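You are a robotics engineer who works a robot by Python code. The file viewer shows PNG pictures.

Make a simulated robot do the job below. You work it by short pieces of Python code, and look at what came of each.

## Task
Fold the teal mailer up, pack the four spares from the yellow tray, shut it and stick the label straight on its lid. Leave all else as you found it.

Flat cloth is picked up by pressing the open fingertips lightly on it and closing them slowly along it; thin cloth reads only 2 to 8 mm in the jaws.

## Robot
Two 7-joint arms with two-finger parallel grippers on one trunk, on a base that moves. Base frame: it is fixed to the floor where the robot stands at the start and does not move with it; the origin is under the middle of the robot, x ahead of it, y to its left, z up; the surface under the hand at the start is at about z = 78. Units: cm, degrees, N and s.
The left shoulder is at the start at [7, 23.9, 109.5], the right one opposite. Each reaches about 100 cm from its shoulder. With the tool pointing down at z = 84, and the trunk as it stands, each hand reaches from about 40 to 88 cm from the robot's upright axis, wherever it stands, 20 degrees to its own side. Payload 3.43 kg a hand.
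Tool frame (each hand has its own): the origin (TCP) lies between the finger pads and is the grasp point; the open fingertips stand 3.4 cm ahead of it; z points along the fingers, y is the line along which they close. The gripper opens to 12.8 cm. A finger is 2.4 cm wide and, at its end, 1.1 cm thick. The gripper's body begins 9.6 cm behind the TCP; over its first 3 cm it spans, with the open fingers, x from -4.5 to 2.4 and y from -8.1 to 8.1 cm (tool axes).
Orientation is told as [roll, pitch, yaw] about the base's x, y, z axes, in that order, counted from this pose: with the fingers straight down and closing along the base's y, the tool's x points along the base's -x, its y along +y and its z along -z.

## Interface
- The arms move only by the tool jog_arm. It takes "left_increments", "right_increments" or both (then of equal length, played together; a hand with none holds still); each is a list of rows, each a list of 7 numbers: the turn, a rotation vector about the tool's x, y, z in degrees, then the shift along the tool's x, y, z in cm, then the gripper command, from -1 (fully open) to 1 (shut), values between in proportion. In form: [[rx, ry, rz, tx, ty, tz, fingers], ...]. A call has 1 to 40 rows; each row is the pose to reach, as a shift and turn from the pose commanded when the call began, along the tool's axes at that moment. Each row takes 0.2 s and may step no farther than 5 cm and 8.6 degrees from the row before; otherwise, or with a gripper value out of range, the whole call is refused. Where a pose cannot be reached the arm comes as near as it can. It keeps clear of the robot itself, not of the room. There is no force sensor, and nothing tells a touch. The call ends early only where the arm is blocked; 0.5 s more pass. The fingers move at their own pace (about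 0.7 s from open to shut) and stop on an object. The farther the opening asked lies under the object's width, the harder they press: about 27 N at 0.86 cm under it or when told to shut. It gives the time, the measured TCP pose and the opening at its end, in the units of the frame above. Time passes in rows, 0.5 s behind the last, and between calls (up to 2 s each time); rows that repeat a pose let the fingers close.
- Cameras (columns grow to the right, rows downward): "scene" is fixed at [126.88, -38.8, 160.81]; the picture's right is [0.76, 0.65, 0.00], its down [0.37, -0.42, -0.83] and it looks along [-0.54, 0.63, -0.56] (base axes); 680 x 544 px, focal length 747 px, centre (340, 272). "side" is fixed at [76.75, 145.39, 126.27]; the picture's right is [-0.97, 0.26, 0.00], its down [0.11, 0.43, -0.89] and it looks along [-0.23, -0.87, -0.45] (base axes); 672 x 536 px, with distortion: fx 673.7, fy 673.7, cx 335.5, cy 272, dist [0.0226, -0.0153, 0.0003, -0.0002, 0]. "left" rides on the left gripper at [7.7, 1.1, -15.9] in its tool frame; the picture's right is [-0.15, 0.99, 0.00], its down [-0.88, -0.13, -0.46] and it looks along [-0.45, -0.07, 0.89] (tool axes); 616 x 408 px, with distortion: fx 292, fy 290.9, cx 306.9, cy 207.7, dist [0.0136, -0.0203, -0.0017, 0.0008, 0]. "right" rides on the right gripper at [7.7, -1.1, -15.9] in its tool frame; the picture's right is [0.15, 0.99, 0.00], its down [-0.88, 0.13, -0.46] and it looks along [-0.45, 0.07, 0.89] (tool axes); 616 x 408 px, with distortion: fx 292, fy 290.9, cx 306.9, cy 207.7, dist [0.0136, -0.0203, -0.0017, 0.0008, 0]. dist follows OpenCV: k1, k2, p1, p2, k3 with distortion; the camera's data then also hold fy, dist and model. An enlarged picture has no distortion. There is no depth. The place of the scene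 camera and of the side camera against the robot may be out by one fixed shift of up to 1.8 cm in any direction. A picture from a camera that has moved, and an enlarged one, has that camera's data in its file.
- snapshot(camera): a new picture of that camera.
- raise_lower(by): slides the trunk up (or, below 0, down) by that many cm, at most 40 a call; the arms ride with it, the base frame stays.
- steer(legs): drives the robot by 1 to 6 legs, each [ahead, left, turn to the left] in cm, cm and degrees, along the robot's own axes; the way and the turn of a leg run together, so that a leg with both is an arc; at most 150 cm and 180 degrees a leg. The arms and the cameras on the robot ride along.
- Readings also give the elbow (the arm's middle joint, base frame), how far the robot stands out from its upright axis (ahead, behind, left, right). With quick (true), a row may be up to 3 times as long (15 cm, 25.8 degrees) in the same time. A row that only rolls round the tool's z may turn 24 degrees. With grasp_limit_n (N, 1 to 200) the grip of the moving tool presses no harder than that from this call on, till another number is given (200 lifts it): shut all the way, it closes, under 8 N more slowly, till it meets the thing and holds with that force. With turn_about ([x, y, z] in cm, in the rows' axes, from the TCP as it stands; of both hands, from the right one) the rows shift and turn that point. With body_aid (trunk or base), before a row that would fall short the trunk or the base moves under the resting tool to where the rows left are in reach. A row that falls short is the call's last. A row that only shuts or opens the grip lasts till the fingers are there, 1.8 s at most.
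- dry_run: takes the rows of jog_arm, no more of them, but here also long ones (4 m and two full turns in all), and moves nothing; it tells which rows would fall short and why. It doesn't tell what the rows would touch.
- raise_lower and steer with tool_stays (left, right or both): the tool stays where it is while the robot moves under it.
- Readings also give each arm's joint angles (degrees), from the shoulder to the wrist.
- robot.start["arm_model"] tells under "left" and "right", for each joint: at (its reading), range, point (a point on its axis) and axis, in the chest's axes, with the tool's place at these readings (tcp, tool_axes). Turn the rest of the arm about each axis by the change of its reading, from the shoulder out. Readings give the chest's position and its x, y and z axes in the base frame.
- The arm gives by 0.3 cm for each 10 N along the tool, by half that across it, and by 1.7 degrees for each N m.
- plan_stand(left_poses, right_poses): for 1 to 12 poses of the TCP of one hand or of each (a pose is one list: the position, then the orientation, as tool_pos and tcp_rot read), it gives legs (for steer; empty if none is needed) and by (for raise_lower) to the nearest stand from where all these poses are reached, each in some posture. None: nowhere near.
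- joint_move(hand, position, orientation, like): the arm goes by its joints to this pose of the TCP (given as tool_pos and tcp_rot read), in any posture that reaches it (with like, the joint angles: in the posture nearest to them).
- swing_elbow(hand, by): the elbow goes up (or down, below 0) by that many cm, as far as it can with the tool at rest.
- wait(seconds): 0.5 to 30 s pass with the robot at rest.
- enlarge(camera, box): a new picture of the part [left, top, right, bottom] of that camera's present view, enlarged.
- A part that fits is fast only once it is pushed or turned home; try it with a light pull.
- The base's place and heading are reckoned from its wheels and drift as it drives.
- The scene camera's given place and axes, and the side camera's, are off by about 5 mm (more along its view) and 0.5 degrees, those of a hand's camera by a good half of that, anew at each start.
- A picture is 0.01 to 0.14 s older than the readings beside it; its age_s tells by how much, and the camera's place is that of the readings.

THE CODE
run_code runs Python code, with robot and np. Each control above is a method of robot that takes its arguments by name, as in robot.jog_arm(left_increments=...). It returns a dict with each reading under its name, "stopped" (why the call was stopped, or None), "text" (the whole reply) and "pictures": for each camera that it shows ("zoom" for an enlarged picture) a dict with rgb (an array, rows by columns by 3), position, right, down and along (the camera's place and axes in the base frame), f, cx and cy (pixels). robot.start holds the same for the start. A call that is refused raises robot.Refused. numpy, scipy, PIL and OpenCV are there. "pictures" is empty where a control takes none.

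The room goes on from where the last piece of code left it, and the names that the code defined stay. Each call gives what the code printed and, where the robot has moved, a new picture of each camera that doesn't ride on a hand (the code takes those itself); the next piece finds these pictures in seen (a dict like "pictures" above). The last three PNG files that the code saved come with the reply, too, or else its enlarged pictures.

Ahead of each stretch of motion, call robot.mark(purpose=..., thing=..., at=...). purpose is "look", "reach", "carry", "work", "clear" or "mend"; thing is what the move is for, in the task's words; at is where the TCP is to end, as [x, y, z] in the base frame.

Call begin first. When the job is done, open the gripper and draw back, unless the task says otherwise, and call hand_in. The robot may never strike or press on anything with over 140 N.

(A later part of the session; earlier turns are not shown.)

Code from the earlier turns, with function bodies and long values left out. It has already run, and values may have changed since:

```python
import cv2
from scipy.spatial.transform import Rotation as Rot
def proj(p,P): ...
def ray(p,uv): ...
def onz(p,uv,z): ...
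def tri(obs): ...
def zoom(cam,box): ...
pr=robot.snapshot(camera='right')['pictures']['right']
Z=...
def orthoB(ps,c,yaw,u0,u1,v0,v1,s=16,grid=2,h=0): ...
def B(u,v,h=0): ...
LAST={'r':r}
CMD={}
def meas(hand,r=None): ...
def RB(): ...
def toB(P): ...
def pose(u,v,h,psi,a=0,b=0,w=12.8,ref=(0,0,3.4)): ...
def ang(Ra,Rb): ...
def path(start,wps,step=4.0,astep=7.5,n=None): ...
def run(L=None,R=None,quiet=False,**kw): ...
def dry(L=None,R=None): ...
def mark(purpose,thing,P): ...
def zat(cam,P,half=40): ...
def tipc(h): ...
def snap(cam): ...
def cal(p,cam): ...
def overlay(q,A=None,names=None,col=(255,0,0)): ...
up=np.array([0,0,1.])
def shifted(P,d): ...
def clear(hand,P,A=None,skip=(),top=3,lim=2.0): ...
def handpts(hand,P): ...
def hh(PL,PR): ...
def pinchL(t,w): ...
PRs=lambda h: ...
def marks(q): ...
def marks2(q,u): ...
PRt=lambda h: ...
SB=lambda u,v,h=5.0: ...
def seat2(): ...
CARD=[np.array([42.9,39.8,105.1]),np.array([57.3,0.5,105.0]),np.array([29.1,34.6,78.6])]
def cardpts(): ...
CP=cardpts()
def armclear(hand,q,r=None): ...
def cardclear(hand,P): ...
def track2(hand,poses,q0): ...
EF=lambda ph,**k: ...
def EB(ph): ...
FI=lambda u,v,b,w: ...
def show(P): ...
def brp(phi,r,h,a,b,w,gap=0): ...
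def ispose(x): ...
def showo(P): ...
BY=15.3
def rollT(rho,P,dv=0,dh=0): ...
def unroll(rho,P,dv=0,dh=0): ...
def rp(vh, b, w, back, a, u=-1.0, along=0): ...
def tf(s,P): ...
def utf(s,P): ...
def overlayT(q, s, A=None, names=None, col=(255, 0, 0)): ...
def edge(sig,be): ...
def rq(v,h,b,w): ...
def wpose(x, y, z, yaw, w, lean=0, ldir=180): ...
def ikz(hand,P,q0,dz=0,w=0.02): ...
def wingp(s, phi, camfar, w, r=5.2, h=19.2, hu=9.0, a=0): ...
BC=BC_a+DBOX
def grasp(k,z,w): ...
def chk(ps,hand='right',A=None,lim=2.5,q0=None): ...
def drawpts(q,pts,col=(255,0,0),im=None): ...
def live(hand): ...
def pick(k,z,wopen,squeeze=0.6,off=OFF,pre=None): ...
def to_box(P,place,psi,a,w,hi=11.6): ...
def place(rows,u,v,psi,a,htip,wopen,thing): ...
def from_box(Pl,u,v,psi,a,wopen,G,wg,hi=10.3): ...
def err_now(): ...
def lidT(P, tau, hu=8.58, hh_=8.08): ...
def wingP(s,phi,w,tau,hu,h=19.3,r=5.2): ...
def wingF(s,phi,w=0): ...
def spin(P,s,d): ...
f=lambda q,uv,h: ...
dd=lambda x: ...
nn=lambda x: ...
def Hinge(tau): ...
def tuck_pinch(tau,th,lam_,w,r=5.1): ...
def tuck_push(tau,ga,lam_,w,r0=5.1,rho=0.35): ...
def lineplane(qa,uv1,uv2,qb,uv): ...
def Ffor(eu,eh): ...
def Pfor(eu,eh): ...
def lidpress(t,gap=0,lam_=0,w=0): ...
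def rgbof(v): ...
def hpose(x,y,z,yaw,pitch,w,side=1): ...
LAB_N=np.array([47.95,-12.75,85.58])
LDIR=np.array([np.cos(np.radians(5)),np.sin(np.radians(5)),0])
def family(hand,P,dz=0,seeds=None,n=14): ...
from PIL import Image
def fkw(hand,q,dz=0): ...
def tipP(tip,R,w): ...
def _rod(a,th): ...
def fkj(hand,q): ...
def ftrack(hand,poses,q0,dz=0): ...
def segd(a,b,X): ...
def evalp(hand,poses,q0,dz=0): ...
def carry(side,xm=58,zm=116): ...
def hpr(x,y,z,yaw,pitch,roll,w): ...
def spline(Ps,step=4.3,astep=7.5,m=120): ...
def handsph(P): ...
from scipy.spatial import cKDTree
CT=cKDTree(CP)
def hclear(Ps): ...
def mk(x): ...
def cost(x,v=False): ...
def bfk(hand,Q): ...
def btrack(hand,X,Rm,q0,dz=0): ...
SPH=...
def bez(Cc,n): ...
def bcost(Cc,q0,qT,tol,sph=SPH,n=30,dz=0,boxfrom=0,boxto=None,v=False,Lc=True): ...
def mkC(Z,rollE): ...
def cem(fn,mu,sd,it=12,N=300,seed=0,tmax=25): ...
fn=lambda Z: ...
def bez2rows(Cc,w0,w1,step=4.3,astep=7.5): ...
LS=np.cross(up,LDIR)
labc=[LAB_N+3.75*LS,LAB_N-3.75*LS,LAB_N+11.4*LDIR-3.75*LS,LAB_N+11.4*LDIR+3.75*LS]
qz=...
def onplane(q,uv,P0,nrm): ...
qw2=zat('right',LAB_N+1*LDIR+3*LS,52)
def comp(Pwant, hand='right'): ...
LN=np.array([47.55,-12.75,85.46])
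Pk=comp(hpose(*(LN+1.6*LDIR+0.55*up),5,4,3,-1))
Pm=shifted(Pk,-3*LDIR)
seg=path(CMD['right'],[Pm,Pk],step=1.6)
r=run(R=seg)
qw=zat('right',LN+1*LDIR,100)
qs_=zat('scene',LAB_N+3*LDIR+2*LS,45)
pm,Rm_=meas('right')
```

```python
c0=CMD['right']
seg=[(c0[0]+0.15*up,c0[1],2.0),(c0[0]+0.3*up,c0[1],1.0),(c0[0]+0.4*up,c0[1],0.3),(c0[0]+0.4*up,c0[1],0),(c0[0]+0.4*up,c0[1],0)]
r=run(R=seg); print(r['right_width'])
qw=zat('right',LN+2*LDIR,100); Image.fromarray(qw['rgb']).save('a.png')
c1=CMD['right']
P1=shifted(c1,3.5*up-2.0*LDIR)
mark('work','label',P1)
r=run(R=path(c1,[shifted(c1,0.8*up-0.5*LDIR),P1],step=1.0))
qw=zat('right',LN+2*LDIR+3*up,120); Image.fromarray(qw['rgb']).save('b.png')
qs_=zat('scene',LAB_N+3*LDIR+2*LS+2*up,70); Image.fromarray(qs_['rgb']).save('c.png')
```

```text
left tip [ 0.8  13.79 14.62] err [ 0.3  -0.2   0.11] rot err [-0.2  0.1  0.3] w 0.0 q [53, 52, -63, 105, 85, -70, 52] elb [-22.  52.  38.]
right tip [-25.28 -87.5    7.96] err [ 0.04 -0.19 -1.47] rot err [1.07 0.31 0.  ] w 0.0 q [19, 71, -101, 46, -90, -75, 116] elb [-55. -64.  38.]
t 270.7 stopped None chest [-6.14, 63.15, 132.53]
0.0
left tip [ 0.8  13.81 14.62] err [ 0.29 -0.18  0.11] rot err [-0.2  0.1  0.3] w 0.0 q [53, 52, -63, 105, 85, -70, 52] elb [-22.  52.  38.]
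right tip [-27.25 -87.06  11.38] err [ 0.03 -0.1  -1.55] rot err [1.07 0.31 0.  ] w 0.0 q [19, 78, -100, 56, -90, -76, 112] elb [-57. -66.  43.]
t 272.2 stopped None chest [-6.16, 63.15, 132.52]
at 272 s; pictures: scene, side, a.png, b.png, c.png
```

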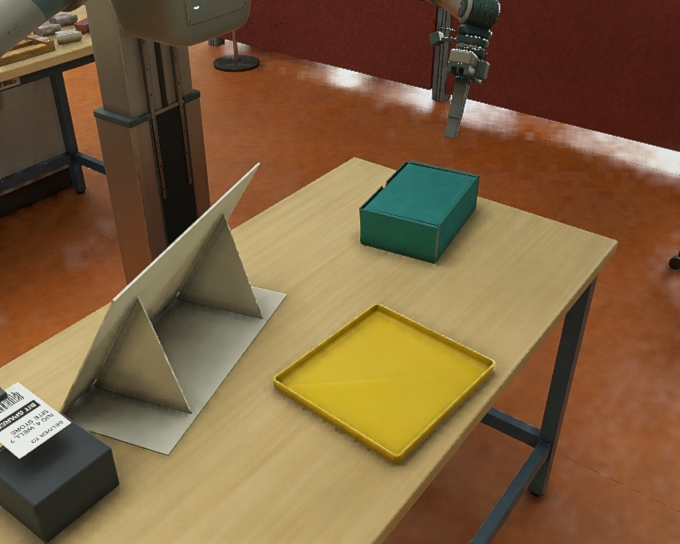

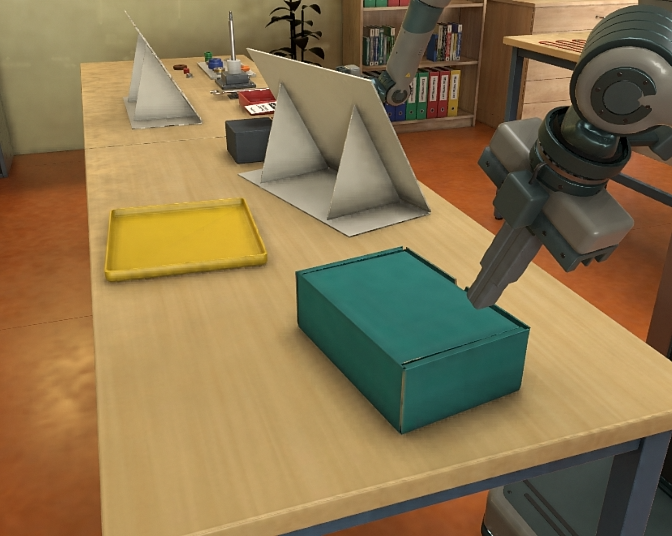

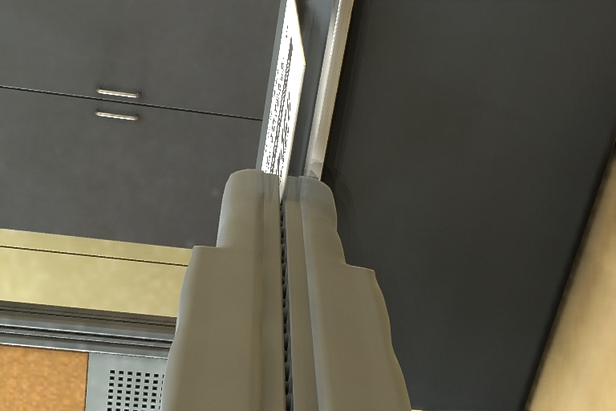

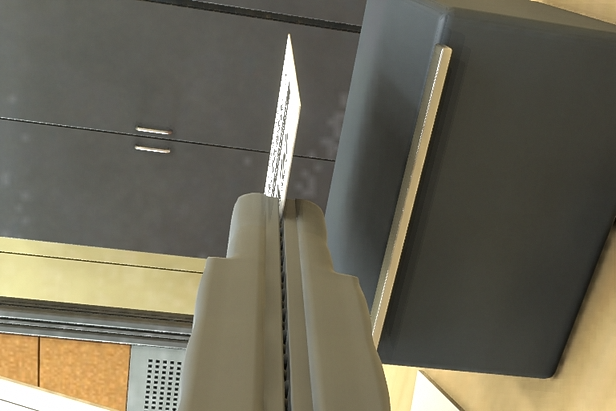

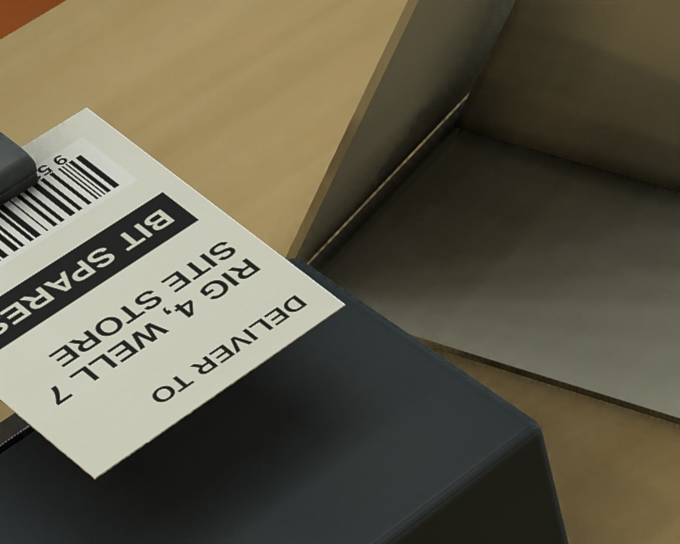

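```python
qn=np.array(LAST['r']['right_joint angles']); pm,Rm_=meas('right'); tip0=pm+3.4*Rm_[:,2]
Lw=pose(6.0,-2.08,17,0,0,0,4.0)
LT=cKDTree(handpts('left',Lw)[:,:3])
SPL=np.r_[SPH,[[sx*2.6,0,z,1.7] for sx in (-1,1) for z in (3,7.5,12)]]
tipE=B(-3.9,-2.08,11.6)
def mkC2(Z):
    N=len(Z); s=np.tile(np.r_[tip0,5,4,180],(N,1)); s1=s.copy(); s1[:,2]+=8+np.abs(Z[:,18]); s1[:,0]+=Z[:,19]
    e=np.tile(np.r_[tipE,15.3,8,180],(N,1)); e1=e.copy(); e1[:,:3]+=Z[:,20:23]@RB().T
    return np.stack([s,s1,Z[:,0:6],Z[:,6:12],Z[:,12:18],e1,e],1)
def ccost(Z,v=False):
    Cc=mkC2(Z); c=bcost(Cc,qn,np.array([12,12,-70,108,-60,-66,-12]),np.array([10,8,14,8,15,15,15]),sph=SPL,boxto=-4,Lc=False,v=v)
    X,Rm=bez(Cc,40); S=np.einsum('ntij,kj->ntki',Rm,SPL[:,:3])+X[:,:,None]; N=len(Z)
    lc=(LT.query(S.reshape(-1,3))[0].reshape(N,41,-1)-SPL[:,3])[:,:-2].min((1,2))
    tilt=np.degrees(np.arccos(np.abs(Rm[:,:,2,1]).clip(0,1))).max(1)
    hcl=(CT.query(S.reshape(-1,3))[0].reshape(N,41,-1)-SPL[:,3])[:,8:].min((1,2))
    if v: print('L',lc.round(1),'tilt',tilt.round(),'cardmid',hcl.round(1))
    return c+4*np.maximum(0,4-lc)+0.3*np.maximum(0,tilt-20)+3*np.maximum(0,8-hcl)
mu=np.r_[52,-15,130,5,5,180, 75,25,130,10,8,180, 55,62,112,15,8,180, 6,0, -2,-8,3]
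sd=np.r_[np.tile([10,10,10,15,10,8],3),4,2,2,3,2]
b3,mu3,sd3,k=cem(ccost,mu,sd,it=40,tmax=50,seed=2,N=250); print(k,b3[1].round(0).tolist()); ccost(b3[1][None],True)
Cp=bez2rows(mkC2(b3[1][None]),0,0); Q,PT,E=ftrack('right',Cp,qn)
for P,q,pt in zip(Cp,Q,PT):
    print((P[0]+3.4*P[1][:,2]).round(0),toB(P[0]+3.4*P[1][:,2]).round(0),P[1][:,2].round(2),q.round(0).astype(int),'el',pt[3].round(0),'card',cardclear('right',P),armclear('right',q))
```

```text
33 [50.0, -21.0, 125.0, -47.0, 1.0, 163.0, 92.0, 33.0, 140.0, -10.0, -9.0, 165.0, 67.0, 62.0, 126.0, -9.0, 33.0, 168.0, 11.0, -2.0, -8.0, -20.0, -3.0]
c 49.3 rows 30 mar 8 arm 12.6 hand 5.7 box 6.0 L 99.0 q6 50 rate 12 dqsum 774 [ 22.  15. -82. 107. -56. -78.  -7.]
L [4.1] tilt [14.] cardmid [8.1]
[ 47. -13.  94.] [-28. -87.  16.] [ 1.    0.07 -0.07] [ 21  85 -99  66 -91 -74 109] el [ 12.  -2. 126.] card 10.0 30.7
[ 47. -13.  98.] [-27. -87.  20.] [ 1.    0.03 -0.06] [ 23  91 -98  75 -89 -70 104] el [ 10.  -2. 130.] card 11.4 32.3
[ 48. -13. 102.] [-27. -87.  24.] [ 1.   -0.03 -0.06] [ 25  97 -95  84 -86 -65  98] el [  9.  -3. 134.] card 12.3 33.1
[ 49. -12. 106.] [-25. -87.  28.] [ 0.99 -0.09 -0.05] [ 28 102 -92  92 -81 -60  90] el [  7.  -2. 137.] card 12.6 33.0
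[ 51. -10. 110.] [-23. -85.  31.] [ 0.99 -0.15 -0.05] [ 30 105 -88 100 -73 -56  81] el [  6.  -2. 139.] card 12.0 32.3
[ 52.  -8. 113.] [-21. -84.  34.] [ 0.98 -0.19 -0.04] [ 31 107 -84 106 -64 -52  70] el [  5.  -2. 141.] card 11.0 31.1
[ 54.  -5. 115.] [-19. -82.  37.] [ 0.97 -0.23 -0.04] [ 32 108 -79 112 -54 -51  58] el [  5.  -2. 141.] card 10.8 29.5
[ 56.  -3. 118.] [-16. -80.  39.] [ 0.97 -0.26 -0.04] [ 32 107 -73 116 -44 -51  46] el [  5.  -2. 141.] card 11.6 27.8
[ 58.   1. 120.] [-13. -77.  41.] [ 0.96 -0.27 -0.04] [ 32 105 -66 120 -34 -52  34] el [  6.  -2. 140.] card 11.9 26.3
[ 60.   4. 121.] [-11. -74.  43.] [ 0.96 -0.28 -0.05] [ 32 102 -60 124 -25 -55  23] el [  8.  -2. 139.] card 11.1 25.1
[ 61.   8. 122.] [ -8. -71.  44.] [ 0.96 -0.29 -0.05] [ 32  98 -54 126 -17 -58  12] el [ 10.  -2. 136.] card 11.0 24.2
[ 63.  12. 123.] [ -6. -68.  45.] [ 0.96 -0.29 -0.06] [ 34  92 -49 129 -11 -63   1] el [ 12.  -2. 133.] card 11.4 23.6
[ 64.  16. 124.] [ -4. -64.  46.] [ 0.96 -0.28 -0.08] [ 36  85 -46 130  -6 -68  -8] el [ 15.  -1. 129.] card 12.2 23.2
[ 65.  20. 124.] [ -1. -61.  46.] [ 0.96 -0.26 -0.09] [ 40  78 -44 132  -3 -73 -16] el [ 18.   0. 125.] card 12.8 22.9
[ 66.  24. 124.] [  0. -57.  46.] [ 0.96 -0.25 -0.11] [ 43  72 -45 133  -2 -78 -22] el [ 22.   2. 122.] card 13.2 22.6
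[ 66.  28. 123.] [  2. -53.  45.] [ 0.97 -0.22 -0.12] [ 45  65 -46 133  -3 -83 -26] el [ 25.   5. 120.] card 13.2 22.1
[ 66.  32. 123.] [  3. -49.  44.] [ 0.97 -0.19 -0.14] [ 47  59 -48 134  -4 -87 -28] el [ 27.   7. 118.] card 12.9 21.1
[ 66.  36. 121.] [  4. -45.  43.] [ 0.97 -0.16 -0.16] [ 47  54 -50 135  -5 -90 -29] el [ 30.  10. 116.] card 12.1 19.5
[ 65.  40. 119.] [  4. -41.  41.] [ 0.98 -0.13 -0.18] [ 47  50 -52 135  -8 -92 -30] el [ 31.  13. 114.] card 11.0 17.7
[ 64.  44. 117.] [  4. -37.  39.] [ 0.98 -0.09 -0.19] [ 46  46 -55 136 -10 -94 -30] el [ 32.  15. 112.] card 9.5 15.9
[ 63.  47. 115.] [  4. -33.  37.] [ 0.98 -0.05 -0.21] [ 44  42 -57 136 -14 -95 -29] el [ 32.  17. 110.] card 8.5 14.2
[ 61.  50. 112.] [  3. -30.  34.] [ 0.98 -0.02 -0.22] [ 42  39 -60 136 -18 -95 -28] el [ 32.  19. 107.] card 8.5 12.9
[ 59.  53. 110.] [  2. -27.  31.] [ 0.98  0.02 -0.22] [ 39  37 -63 135 -22 -94 -27] el [ 31.  20. 105.] card 9.7 12.4
[ 58.  56. 107.] [  1. -24.  28.] [ 0.97  0.06 -0.22] [ 36  35 -66 134 -27 -92 -25] el [ 29.  22. 103.] card 8.1 12.5
[ 56.  58. 104.] [ -1. -21.  25.] [ 0.97  0.09 -0.22] [ 33  33 -70 133 -32 -90 -23] el [ 28.  23. 101.] card 8.1 12.8
[ 54.  60. 101.] [ -2. -19.  22.] [ 0.97  0.13 -0.21] [ 30  31 -73 130 -37 -87 -20] el [ 26.  23. 100.] card 9.7 13.2
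[52. 62. 97.] [ -3. -16.  19.] [ 0.97  0.16 -0.2 ] [ 27  30 -76 127 -43 -85 -17] el [24. 24. 98.] card 11.6 13.7
[50. 65. 94.] [ -4. -13.  16.] [ 0.96  0.2  -0.19] [ 24  28 -78 123 -48 -82 -13] el [23. 26. 97.] card 13.7 14.1
[48. 68. 92.] [ -5. -10.  13.] [ 0.96  0.23 -0.17] [ 22  25 -81 118 -53 -79  -9] el [22. 28. 95.] card 16.4 14.4
[47. 71. 90.] [-5. -6. 12.] [ 0.96  0.25 -0.15] [ 22  20 -82 112 -56 -78  -7] el [21. 31. 94.] card 19.7 14.3
[47. 75. 90.] [-4. -2. 12.] [ 0.96  0.26 -0.14] [ 23  15 -82 107 -56 -78  -7] el [21. 35. 94.] card 23.6 13.8
at 272 s; pictures: none, as the robot has not moved
```

```python
c0=CMD['right']; off0=c0[0]-pm; dR0=Rot.from_matrix(c0[1]@Rm_.T).as_rotvec(); n=len(Cp)
Cq=[]
for i,P in enumerate(Cp):
    t=(i+1)/n; Cq.append((P[0]+off0*(1-t)+np.array([0,0.1,0.5])*t,Rot.from_rotvec(dR0*(1-0.4*t)).as_matrix()@P[1],0))
Lp=path(CMD['left'],[pose(3,7,17,0,0,14,2),Lw],n=14)
Lp=[CMD['left']]*4+Lp; Lp=Lp+[Lw]*(n-len(Lp))
print('hh',min(hh(a,b) for a,b in zip(Lp,Cq)),[clear('left',P,top=1,lim=5) for P in Lp[4:18:3]])
print(max(np.linalg.norm(a[0]-b[0]) for a,b in zip([c0]+Cq,Cq)),max(ang(a[1],b[1]) for a,b in zip([c0]+Cq,Cq)))
d=dry(L=Lp,R=Cq)
if 'fall short' not in d['text']:
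    mark('carry','label',Cq[-1]); r=run(L=Lp,R=Cq)
    pl_=snap('left'); Image.fromarray(pl_['rgb']).save('a.png')
    q1=zat('scene',B(0,-1,8),75); q2=zat('side',B(0,-1,8),130)
    Image.fromarray(q1['rgb']).save('b.png'); Image.fromarray(q2['rgb']).save('c.png')
```

```text
hh 9.4 [[], [], [], [], []]
4.235843613725435 3.7143341228925264
every row is in reach
left tip [ 6.37 -1.9  17.09] err [0.37 0.18 0.09] rot err [ 0.  -0.1  0.4] w 4.0 q [71, 19, -76, 85, 71, -96, 71] elb [-8. 29. 42.]
right tip [-3.46 -2.11 12.08] err [ 0.42 -0.14 -0.01] rot err [0.84 0.29 0.2 ] w 0.0 q [24, 16, -84, 108, -55, -79, -7] elb [-39. -35.  16.]
t 279.6 stopped None chest [-6.11, 63.28, 132.44]
at 280 s; pictures: scene, side, a.png, b.png, c.png
```

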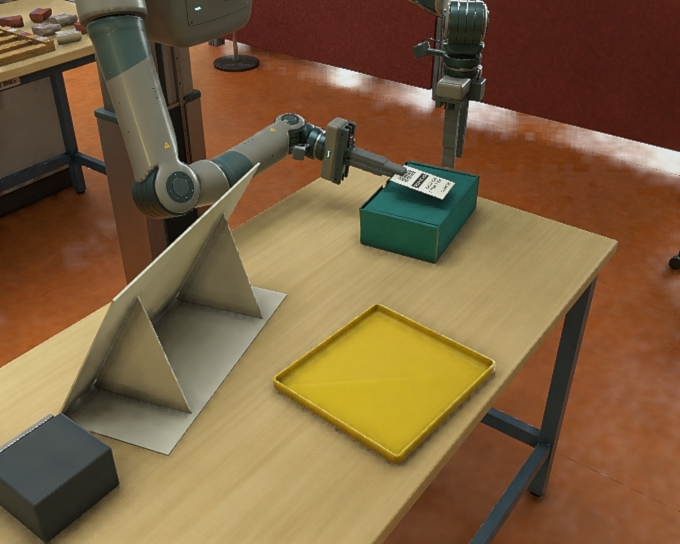

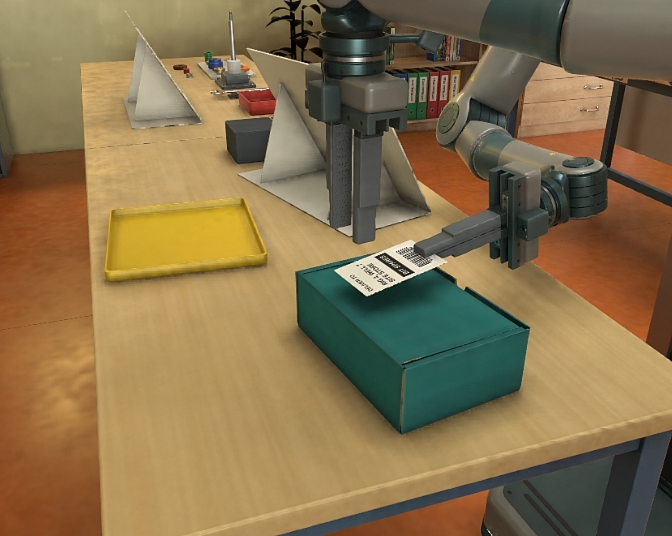

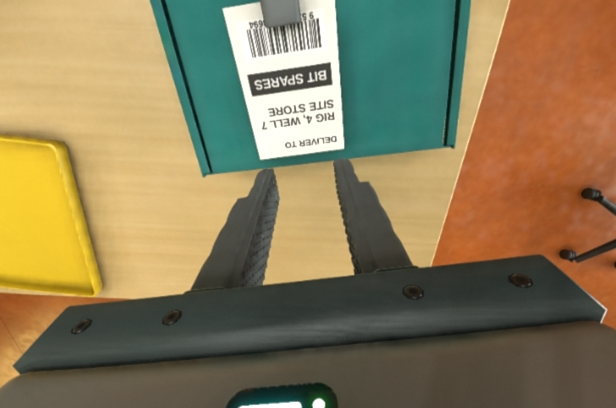

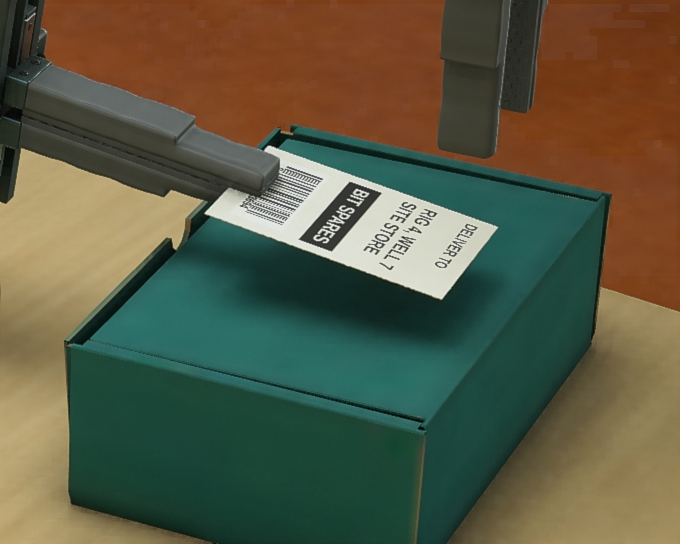

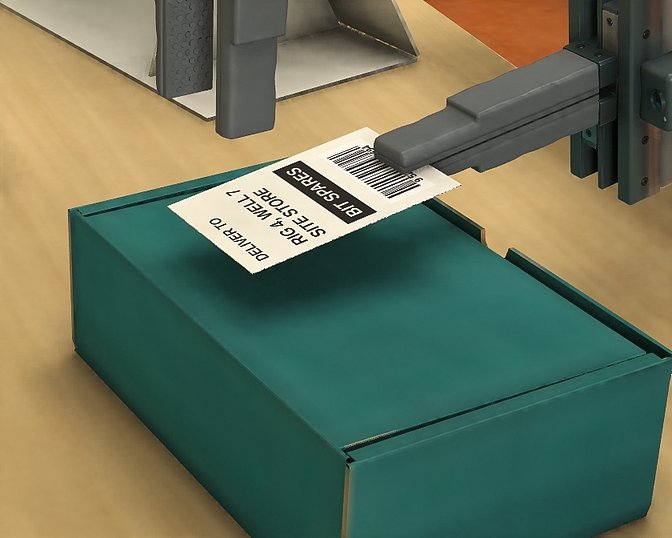

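```python
import glob
print(glob.glob('*.png')); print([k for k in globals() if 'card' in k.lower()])
def whitequad(q,approx):
    # refine the label's corners by line fits along its edges
    g=q['rgb'].astype(float); g=g[...,0]; A=np.array(approx,float); c=A.mean(0); lines=[]
    from scipy.ndimage import map_coordinates
    for i in range(4):
        a,b=A[i],A[(i+1)%4]; d=(b-a)/np.linalg.norm(b-a); nrm=np.array([-d[1],d[0]]); nrm*=np.sign(nrm@((a+b)/2-c)); pts=[]
        for t in np.linspace(0.05,0.95,40):
            s=np.linspace(-4,5,46); P=a+(b-a)*t+s[:,None]*nrm; v=map_coordinates(g,[P[:,1],P[:,0]],order=1)
            if v[:5].mean()>170 and v[:5].mean()-v[-5:].mean()>70:
                mid=(v[:5].mean()+v[-5:].mean())/2; k=np.argmax(v<mid); pts.append(P[k-1]+(P[k]-P[k-1])*(v[k-1]-mid)/(v[k-1]-v[k]))
        if len(pts)<5: pts=[a,b]
        pts=np.array(pts); m=pts.mean(0); dd=np.linalg.svd(pts-m)[2][0]; lines.append((m,dd))
    out=[]
    for i in range(4):
        (m1,d1),(m2,d2)=lines[i-1],lines[i]; t=np.linalg.solve(np.c_[d1,-d2],m2-m1)[0]; out.append(m1+t*d1)
    return np.array(out)
c1=whitequad(q1,[(268,145),(498,227),(442,300),(204,213)]); c2=whitequad(q2,[(461,184),(251,274),(167,206),(366,127)]); print(c1.round(1),c2.round(1))
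LC=[]
for k,a,b in zip(('NL','FL','FR','NR'),c1,c2):
    X,e=tri([(q1,a),(q2,b)]); LC.append(toB(X)); print(k,toB(X).round(2),e)
LC=np.array(LC); ax=(LC[1]+LC[2]-LC[0]-LC[3])/2; sd_=(LC[0]+LC[1]-LC[2]-LC[3])/2
print('centre',LC.mean(0).round(2),'len',np.linalg.norm(ax).round(2),np.linalg.norm(sd_).round(2),'yaw',np.degrees(np.arctan2(ax[1],ax[0])).round(2),np.degrees(np.arctan2(-sd_[0],sd_[1])).round(2),'pitch',np.degrees(np.arctan2(-ax[2],ax[0])).round(2),'roll',np.degrees(np.arctan2(sd_[2],sd_[1])).round(2))
qL=cal(zoom('left',[130,0,490,238]),'left'); Image.fromarray(overlay(qL,names=['Lid'])).save('a.png')
Image.fromarray(orthoB([qL],BC,BY,-8,11,-15,15,s=30,grid=1,h=8.05)).save('b.png')
```

```text
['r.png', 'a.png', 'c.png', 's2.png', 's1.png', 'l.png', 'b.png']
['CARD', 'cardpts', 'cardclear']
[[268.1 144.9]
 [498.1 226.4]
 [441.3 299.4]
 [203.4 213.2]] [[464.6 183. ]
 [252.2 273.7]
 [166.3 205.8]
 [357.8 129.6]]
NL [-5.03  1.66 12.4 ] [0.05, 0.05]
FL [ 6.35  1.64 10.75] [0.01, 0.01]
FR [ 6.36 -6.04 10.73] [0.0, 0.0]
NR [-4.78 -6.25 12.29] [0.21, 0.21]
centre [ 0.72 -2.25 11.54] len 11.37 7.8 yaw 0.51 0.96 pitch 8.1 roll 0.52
at 280 s; pictures: a.png, b.png
```

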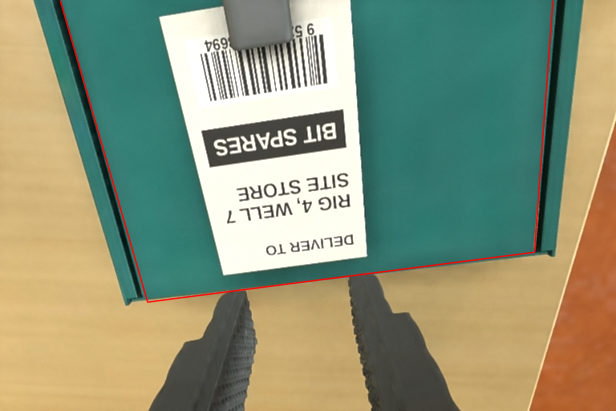

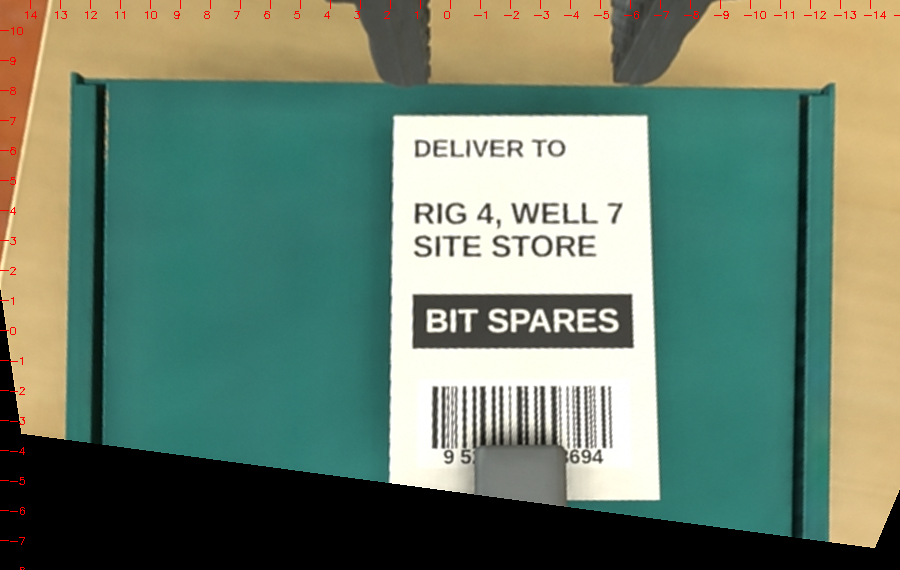

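```python
print(type(CARD), CARD if not isinstance(CARD,dict) else CARD.keys())
cc=CP.mean(0); found=[]
def scan(name,o,depth=0):
    if isinstance(o,dict):
        if 'rgb' in o and 'along' in o:
            try:
                pos=np.array(o['position']); d=cc-pos; cs=d@np.array(o['along'])/np.linalg.norm(d)
                if pos[0]<45 and cs>0.6: found.append((name,round(float(cs),2),pos.round(0).tolist(),round(float(o['f'])),o))
            except Exception as e: pass
        elif depth<3:
            for k,v in list(o.items()): scan(f'{name}[{k}]',v,depth+1)
    elif isinstance(o,(list,tuple)) and depth<2 and len(o)<30:
        for k,v in enumerate(o): scan(f'{name}[{k}]',v,depth+1)
for k,v in list(globals().items()):
    if k not in ('found',) and not k.startswith('__'): scan(k,v)
for x in found: print(x[:4])
```

```text
<class 'list'> [array([ 42.9,  39.8, 105.1]), array([ 57.3,   0.5, 105. ]), array([29.1, 34.6, 78.6])]
('L[pictures][left]', 0.69, [26.0, 49.0, 113.0], 292)
('pr', 0.97, [28.0, 6.0, 140.0], 292)
('ZL[0]', 0.69, [26.0, 49.0, 113.0], 748)
('ZL[1]', 0.69, [26.0, 49.0, 113.0], 891)
('pl1', 0.86, [26.0, 49.0, 135.0], 292)
('Z[0]', 0.97, [28.0, 6.0, 140.0], 1493)
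('Z[1]', 0.97, [28.0, 6.0, 140.0], 1493)
('Z[2]', 0.97, [28.0, 6.0, 140.0], 1532)
('Z[3]', 0.97, [28.0, 6.0, 140.0], 1376)
('Z[4]', 0.97, [28.0, 6.0, 140.0], 1330)
('ZL1', 0.86, [26.0, 49.0, 135.0], 450)
('PL1[0]', 0.86, [26.0, 49.0, 135.0], 619)
('PL1[1]', 0.86, [26.0, 49.0, 135.0], 631)
('p', 0.82, [26.0, -22.0, 89.0], 292)
('views[0][1]', 0.69, [26.0, 49.0, 113.0], 292)
('views[1][1]', 0.86, [26.0, 49.0, 135.0], 619)
('views[2][1]', 0.86, [26.0, 49.0, 135.0], 631)
('views[3][1]', 0.97, [28.0, 6.0, 140.0], 292)
('qz', 0.82, [26.0, -22.0, 89.0], 1001)
('qw', 0.78, [29.0, -22.0, 92.0], 751)
('qw2', 0.82, [26.0, -22.0, 89.0], 1731)
at 280 s; pictures: none, as the robot has not moved
```

```python
A0,A1,A2=CARD; ex=(A1-A0)/np.linalg.norm(A1-A0); ey=(A2-A0); ey=ey-ex*(ey@ex); Hc=np.linalg.norm(ey); ey/=Hc; Wc=np.linalg.norm(A1-A0)
def cardim(ps,x0,x1,y0,y1,s):
    X,Y=np.meshgrid(x0+(np.arange(int((x1-x0)*s))+.5)/s,y0+(np.arange(int((y1-y0)*s))+.5)/s); P=A0+X[...,None]*ex+Y[...,None]*ey
    im=np.zeros(X.shape+(3,),np.uint8)
    for q in ps:
        uv=proj(q,P).astype(np.float32); m=(uv[...,0]>=0)&(uv[...,0]<q['rgb'].shape[1]-1)&(uv[...,1]>=0)&(uv[...,1]<q['rgb'].shape[0]-1)
        i=cv2.remap(q['rgb'],uv[...,0],uv[...,1],cv2.INTER_CUBIC); im[m]=i[m]
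    return im
Image.fromarray(cardim([pr]+list(Z),-1,Wc+1,-1,Hc+1,24)).save('a.png')
Image.fromarray(cardim([pr]+list(Z),Wc*0.72,Wc+1,Hc*0.5,Hc+1,55)).save('b.png')
```

```text
at 280 s; pictures: a.png, b.png
```

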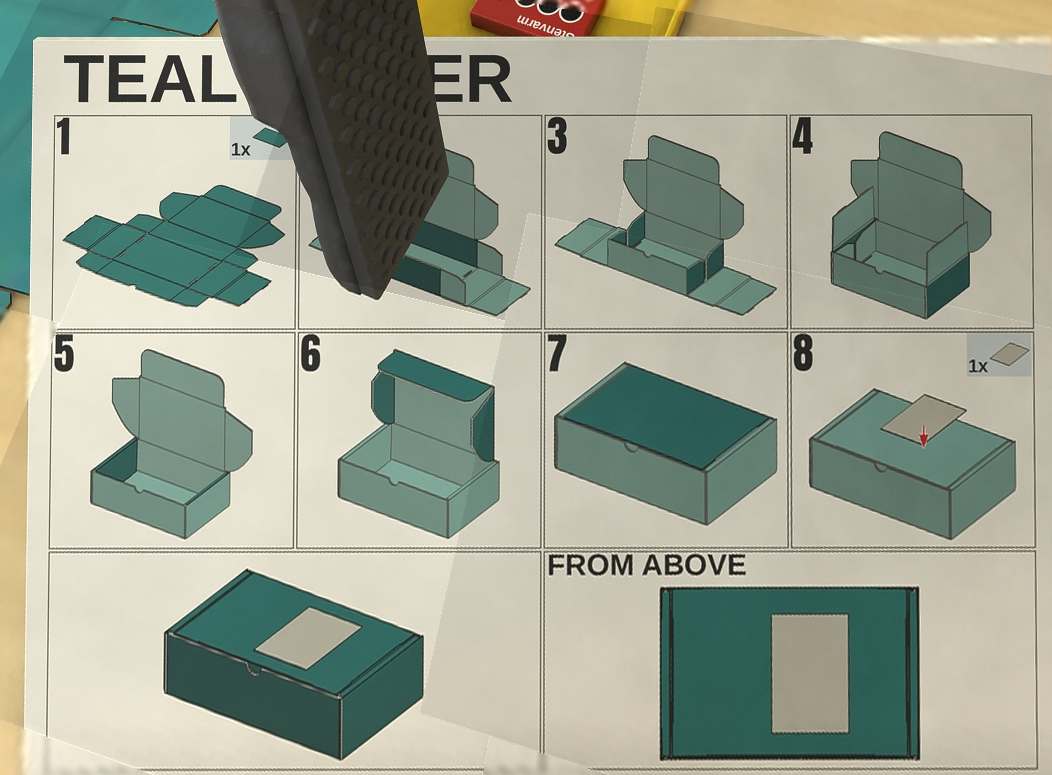

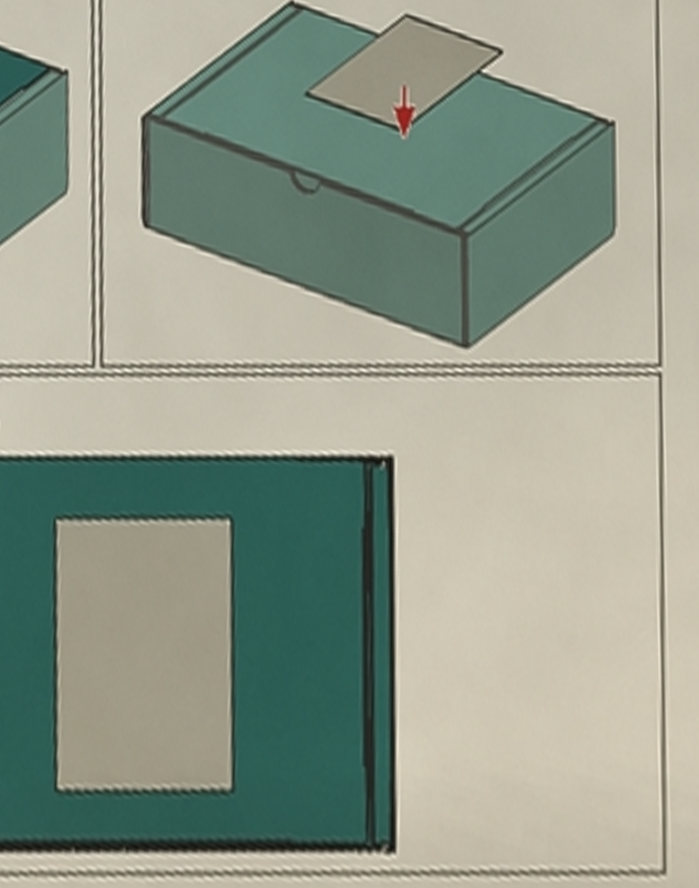

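```python
c0=CMD['right']; far=B(6.355,-2.2,10.74); want=B(5.85,-2.16,8.12)
dR=Rot.from_rotvec(RB()@np.radians([-0.1,0,-0.9])).as_matrix()
Ppl=(want+dR@(c0[0]-far),dR@c0[1],0)
Rp=path(c0,[shifted(Ppl,1.0*up),Ppl],step=0.8)
L2=pose(5.6,-2.3,9.5,-0.9,0,0,4.0); Lp=path(CMD['left'],[L2],n=len(Rp))
print(len(Rp),min(hh(a,b) for a,b in zip(Lp,Rp)))
mark('carry','label',Ppl); r=run(L=Lp,R=Rp)
q1=zat('scene',B(0,-2,8),56); q2=zat('side',B(0,-2,8),85)
Image.fromarray(q1['rgb']).save('b.png'); Image.fromarray(q2['rgb']).save('c.png')
qr=zat('right',B(0,-2,8.5),110); Image.fromarray(np.rot90(qr['rgb'],-1)).save('a.png')
```

```text
4 8.6
left tip [ 6.05 -2.23  9.48] err [ 0.46  0.06 -0.02] rot err [0.2 0.2 0.2] w 4.0 q [66, 17, -79, 81, 67, -90, 68] elb [-10.  28.  38.]
right tip [-4.24 -1.83  9.35] err [ 0.13 -0.06 -0.13] rot err [0.95 0.17 0.1 ] w 0.0 q [22, 14, -84, 104, -58, -79, -3] elb [-40. -34.  15.]
t 281.0 stopped None chest [-6.17, 63.22, 132.6]
at 281 s; pictures: scene, side, b.png, c.png, a.png
```

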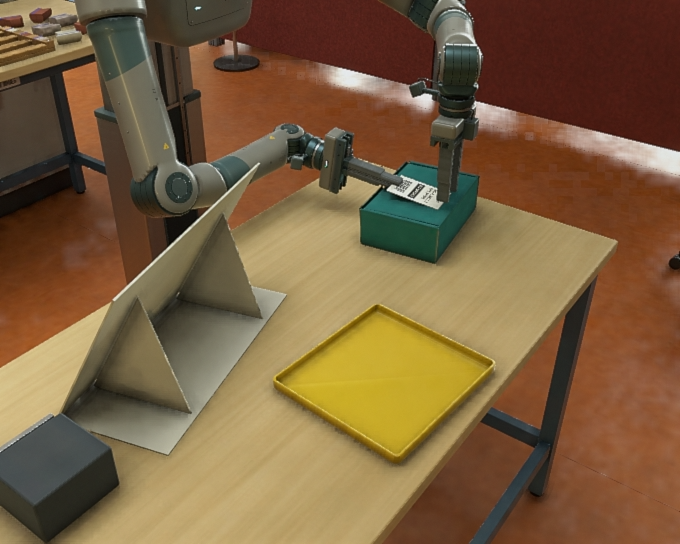

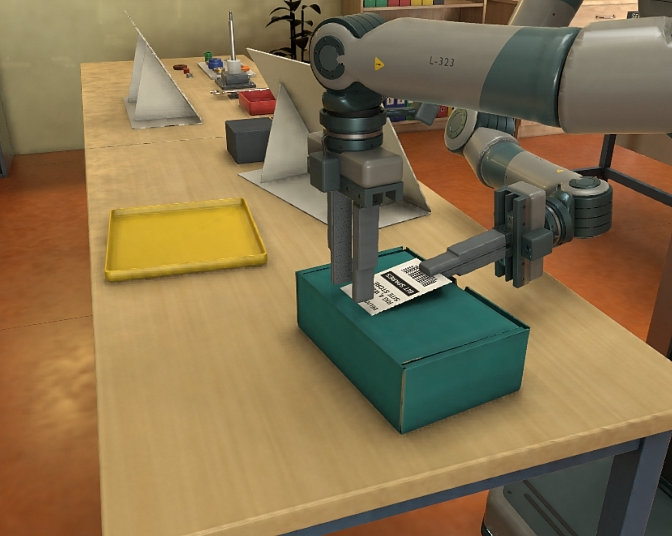

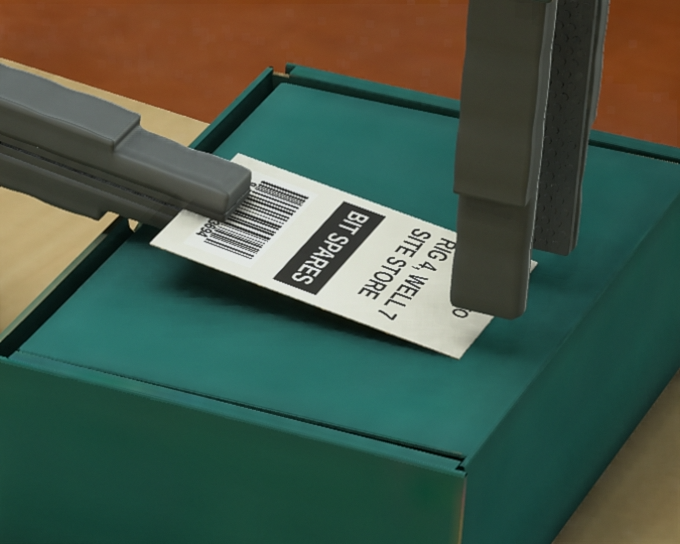

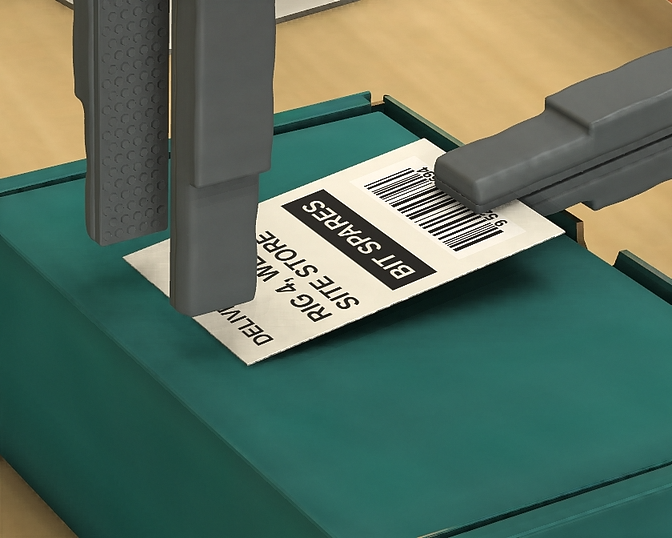

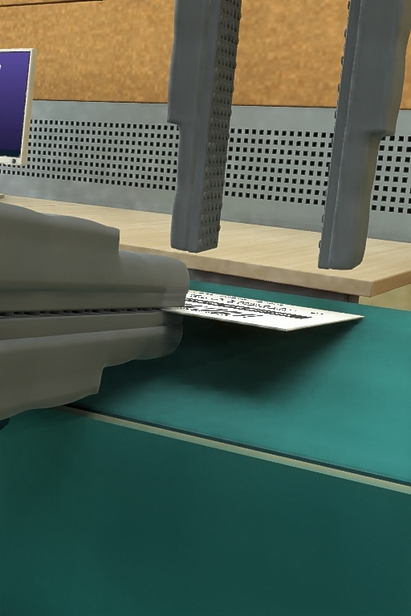

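```python
c1=whitequad(q1,[(238,153),(538,263),(459,359),(150,243)]); c2=whitequad(q2,[(565,232),(247,366),(122,257),(427,138)]); print(c1.round(1),c2.round(1))
def labrep(c1,c2,q1,q2):
    LC=[]
    for k,a,b in zip(('NL','FL','FR','NR'),c1,c2):
        X,e=tri([(q1,a),(q2,b)]); LC.append(toB(X)); print(k,toB(X).round(2),e)
    LC=np.array(LC); ax=(LC[1]+LC[2]-LC[0]-LC[3])/2; sd_=(LC[0]+LC[1]-LC[2]-LC[3])/2
    print('centre',LC.mean(0).round(2),'len',np.linalg.norm(ax).round(2),np.linalg.norm(sd_).round(2),'yaw',np.degrees(np.arctan2(ax[1],ax[0])).round(2),np.degrees(np.arctan2(-sd_[0],sd_[1])).round(2),'pitch',np.degrees(np.arctan2(-ax[2],ax[0])).round(2),'roll',np.degrees(np.arctan2(sd_[2],sd_[1])).round(2)); return LC
LC=labrep(c1,c2,q1,q2)
qL=cal(zoom('left',[110,0,510,265]),'left'); Image.fromarray(orthoB([qL],BC,BY,-6,11,-15,15,s=30,grid=1,h=8.05)).save('a.png')
qa=zat('scene',B(-7.5,-2,8.3),25); Image.fromarray(qa['rgb']).save('b.png')
Image.fromarray(drawpts(q2,tipc('left'))).save('c.png')
```

```text
[[237.6 152.3]
 [538.2 262.2]
 [458.2 359. ]
 [148.3 243.3]] [[566.  231.4]
 [247.9 364.9]
 [121.7 256.9]
 [424.  137.4]]
NL [-5.66  1.93  9.69] [0.01, 0.01]
FL [5.66 1.75 8.13] [0.0, 0.0]
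FR [ 5.52 -5.9   8.1 ] [0.0, 0.0]
NR [-5.8  -5.73  9.66] [0.0, 0.0]
centre [-0.07 -1.99  8.9 ] len 11.43 7.66 yaw -0.9 -1.09 pitch 7.85 roll 0.21
at 281 s; pictures: a.png, b.png, c.png
```

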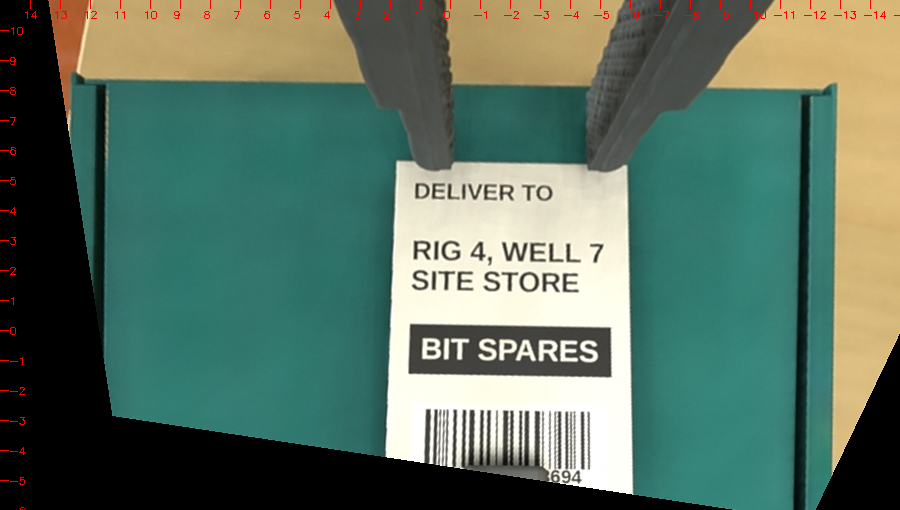

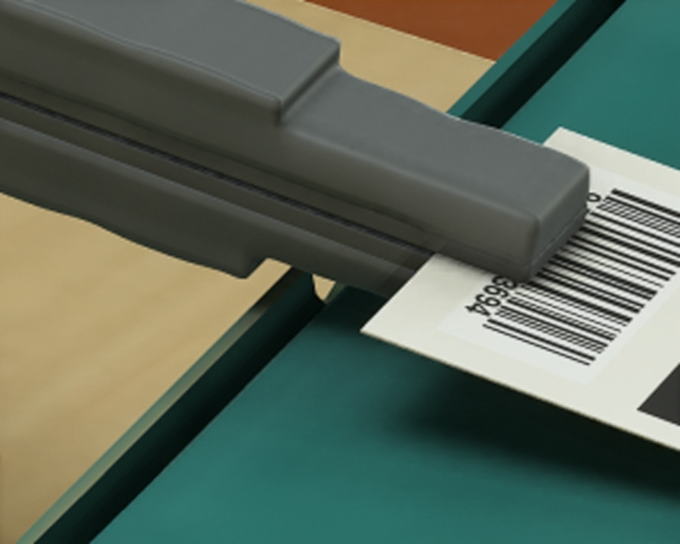

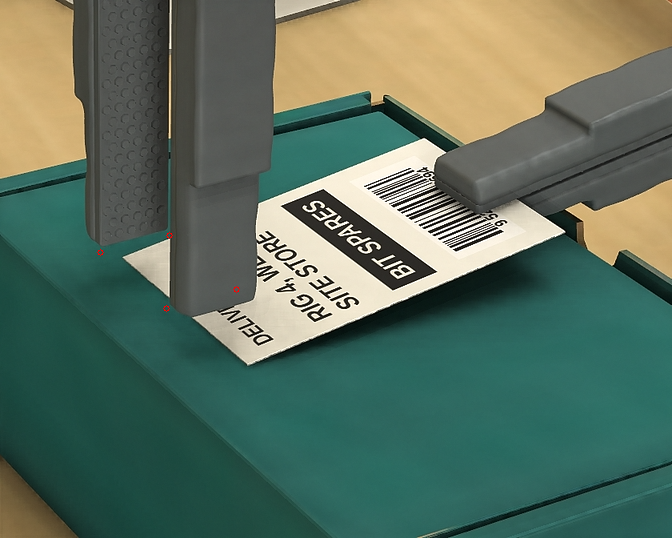

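```python
L3=pose(5.25,-2.12,7.75,-0.9,0,0,4.0)
Lp=[pose(5.3,-2.15,8.7,-0.9,0,0,4.0),pose(5.25,-2.12,8.15,-0.9,0,0,4.0),L3]
mark('work','label',L3); r=run(L=Lp)
q2=zat('side',B(2,-2,8),70); Image.fromarray(q2['rgb']).save('c.png')
qr=zat('right',B(4,-2,8.5),60); Image.fromarray(np.rot90(qr['rgb'],-1)).save('a.png')
```

```text
left tip [ 5.66 -2.2   8.15] err [ 0.42 -0.08  0.4 ] rot err [0.1 0.1 0.3] w 4.01 q [65, 17, -79, 80, 66, -89, 68] elb [-10.  28.  37.]
right tip [-4.25 -1.82  9.33] err [ 0.12 -0.05 -0.15] rot err [0.95 0.17 0.1 ] w 0.0 q [22, 14, -84, 104, -58, -79, -3] elb [-40. -34.  15.]
t 281.9 stopped None chest [-6.22, 63.22, 132.61]
at 282 s; pictures: scene, side, c.png, a.png
```

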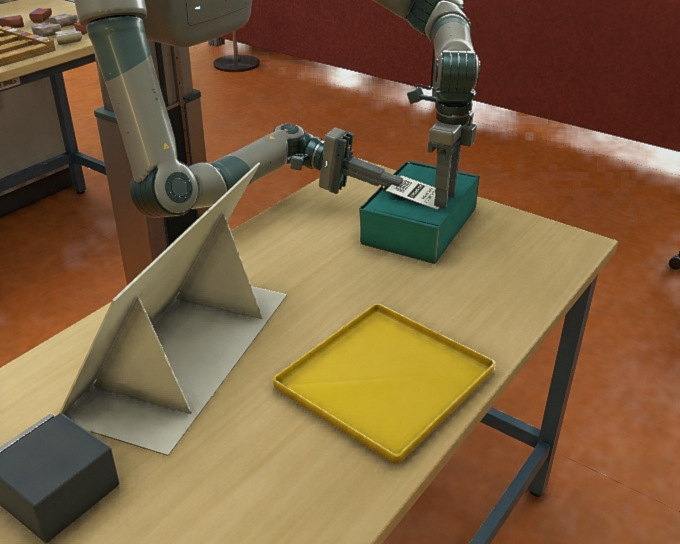

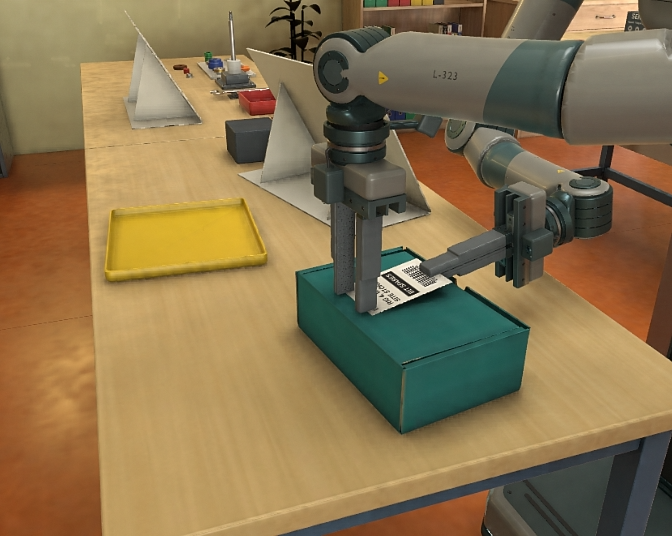

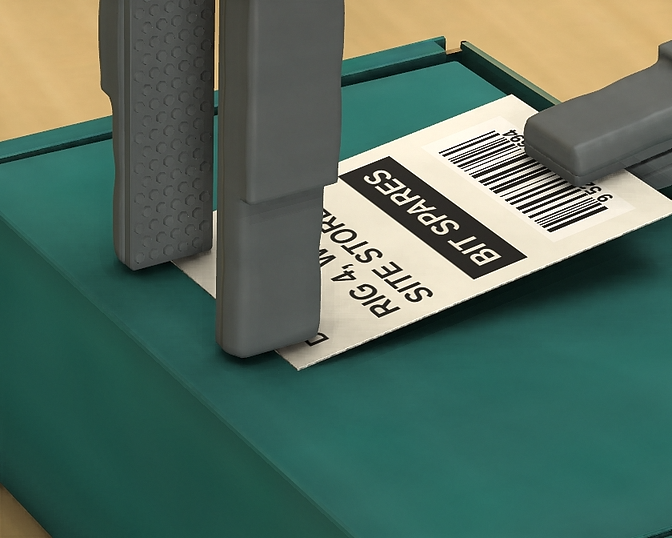

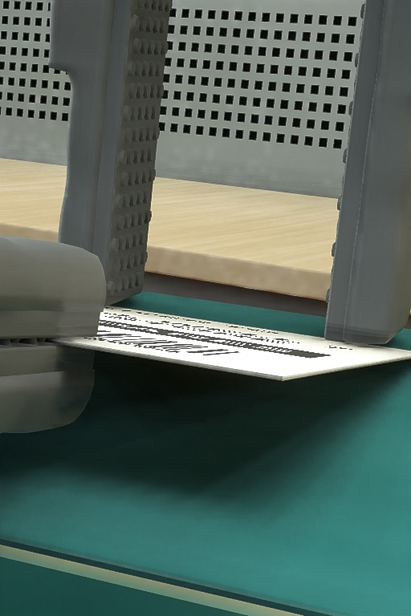

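```python
c0=CMD['right']; zt=c0[1][:,2]
def rp(back,dz,w): return (c0[0]-back*zt+dz*up,c0[1],w)
Rp=[rp(0,0.15,0),rp(0,0.38,0.8),rp(0.1,0.4,0.8),rp(0.7,0.4,0.8),rp(1.4,0.4,0.8),rp(2.2,0.4,0.8),rp(3.4,0.6,0.8),rp(5.0,1.2,1.5),rp(6.5,2.2,2.5)]
print(evalp('right',Rp,LAST['r']['right_joint angles']))
d=dry(R=Rp)
if 'fall short' not in d['text']:
    mark('clear','label',Rp[-1]); r=run(R=Rp)
    q1=zat('scene',B(0,-2,8),56); q2=zat('side',B(0,-2,8),85)
    Image.fromarray(q1['rgb']).save('b.png'); Image.fromarray(q2['rgb']).save('c.png')
    qr=zat('right',B(-1,-2,8.5),80); Image.fromarray(np.rot90(qr['rgb'],-1)).save('a.png')
```

```text
{'mar': 30, 'dqmax': 3, 'dqsum': 37, 'arm': np.float64(13.9), 'elz': 93, 'q6': 79, 'e': np.float64(0.02), 'q': [18, 16, -87, 114, -62, -85, -10], 'el': [18.0, 34.0, 93.0]}
every row is in reach
left tip [ 5.51 -2.12  8.01] err [ 0.26 -0.01  0.26] rot err [0.1 0.1 0.3] w 4.0 q [65, 17, -79, 80, 66, -89, 68] elb [-10.  28.  37.]
right tip [-10.61  -1.75  12.62] err [ 0.2  -0.1   0.04] rot err [ 1.04 -0.03  0.2 ] w 2.51 q [18, 16, -87, 114, -62, -85, -9] elb [-43. -35.  14.]
t 284.3 stopped None chest [-6.29, 63.2, 132.44]
at 284 s; pictures: scene, side, b.png, c.png, a.png
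```

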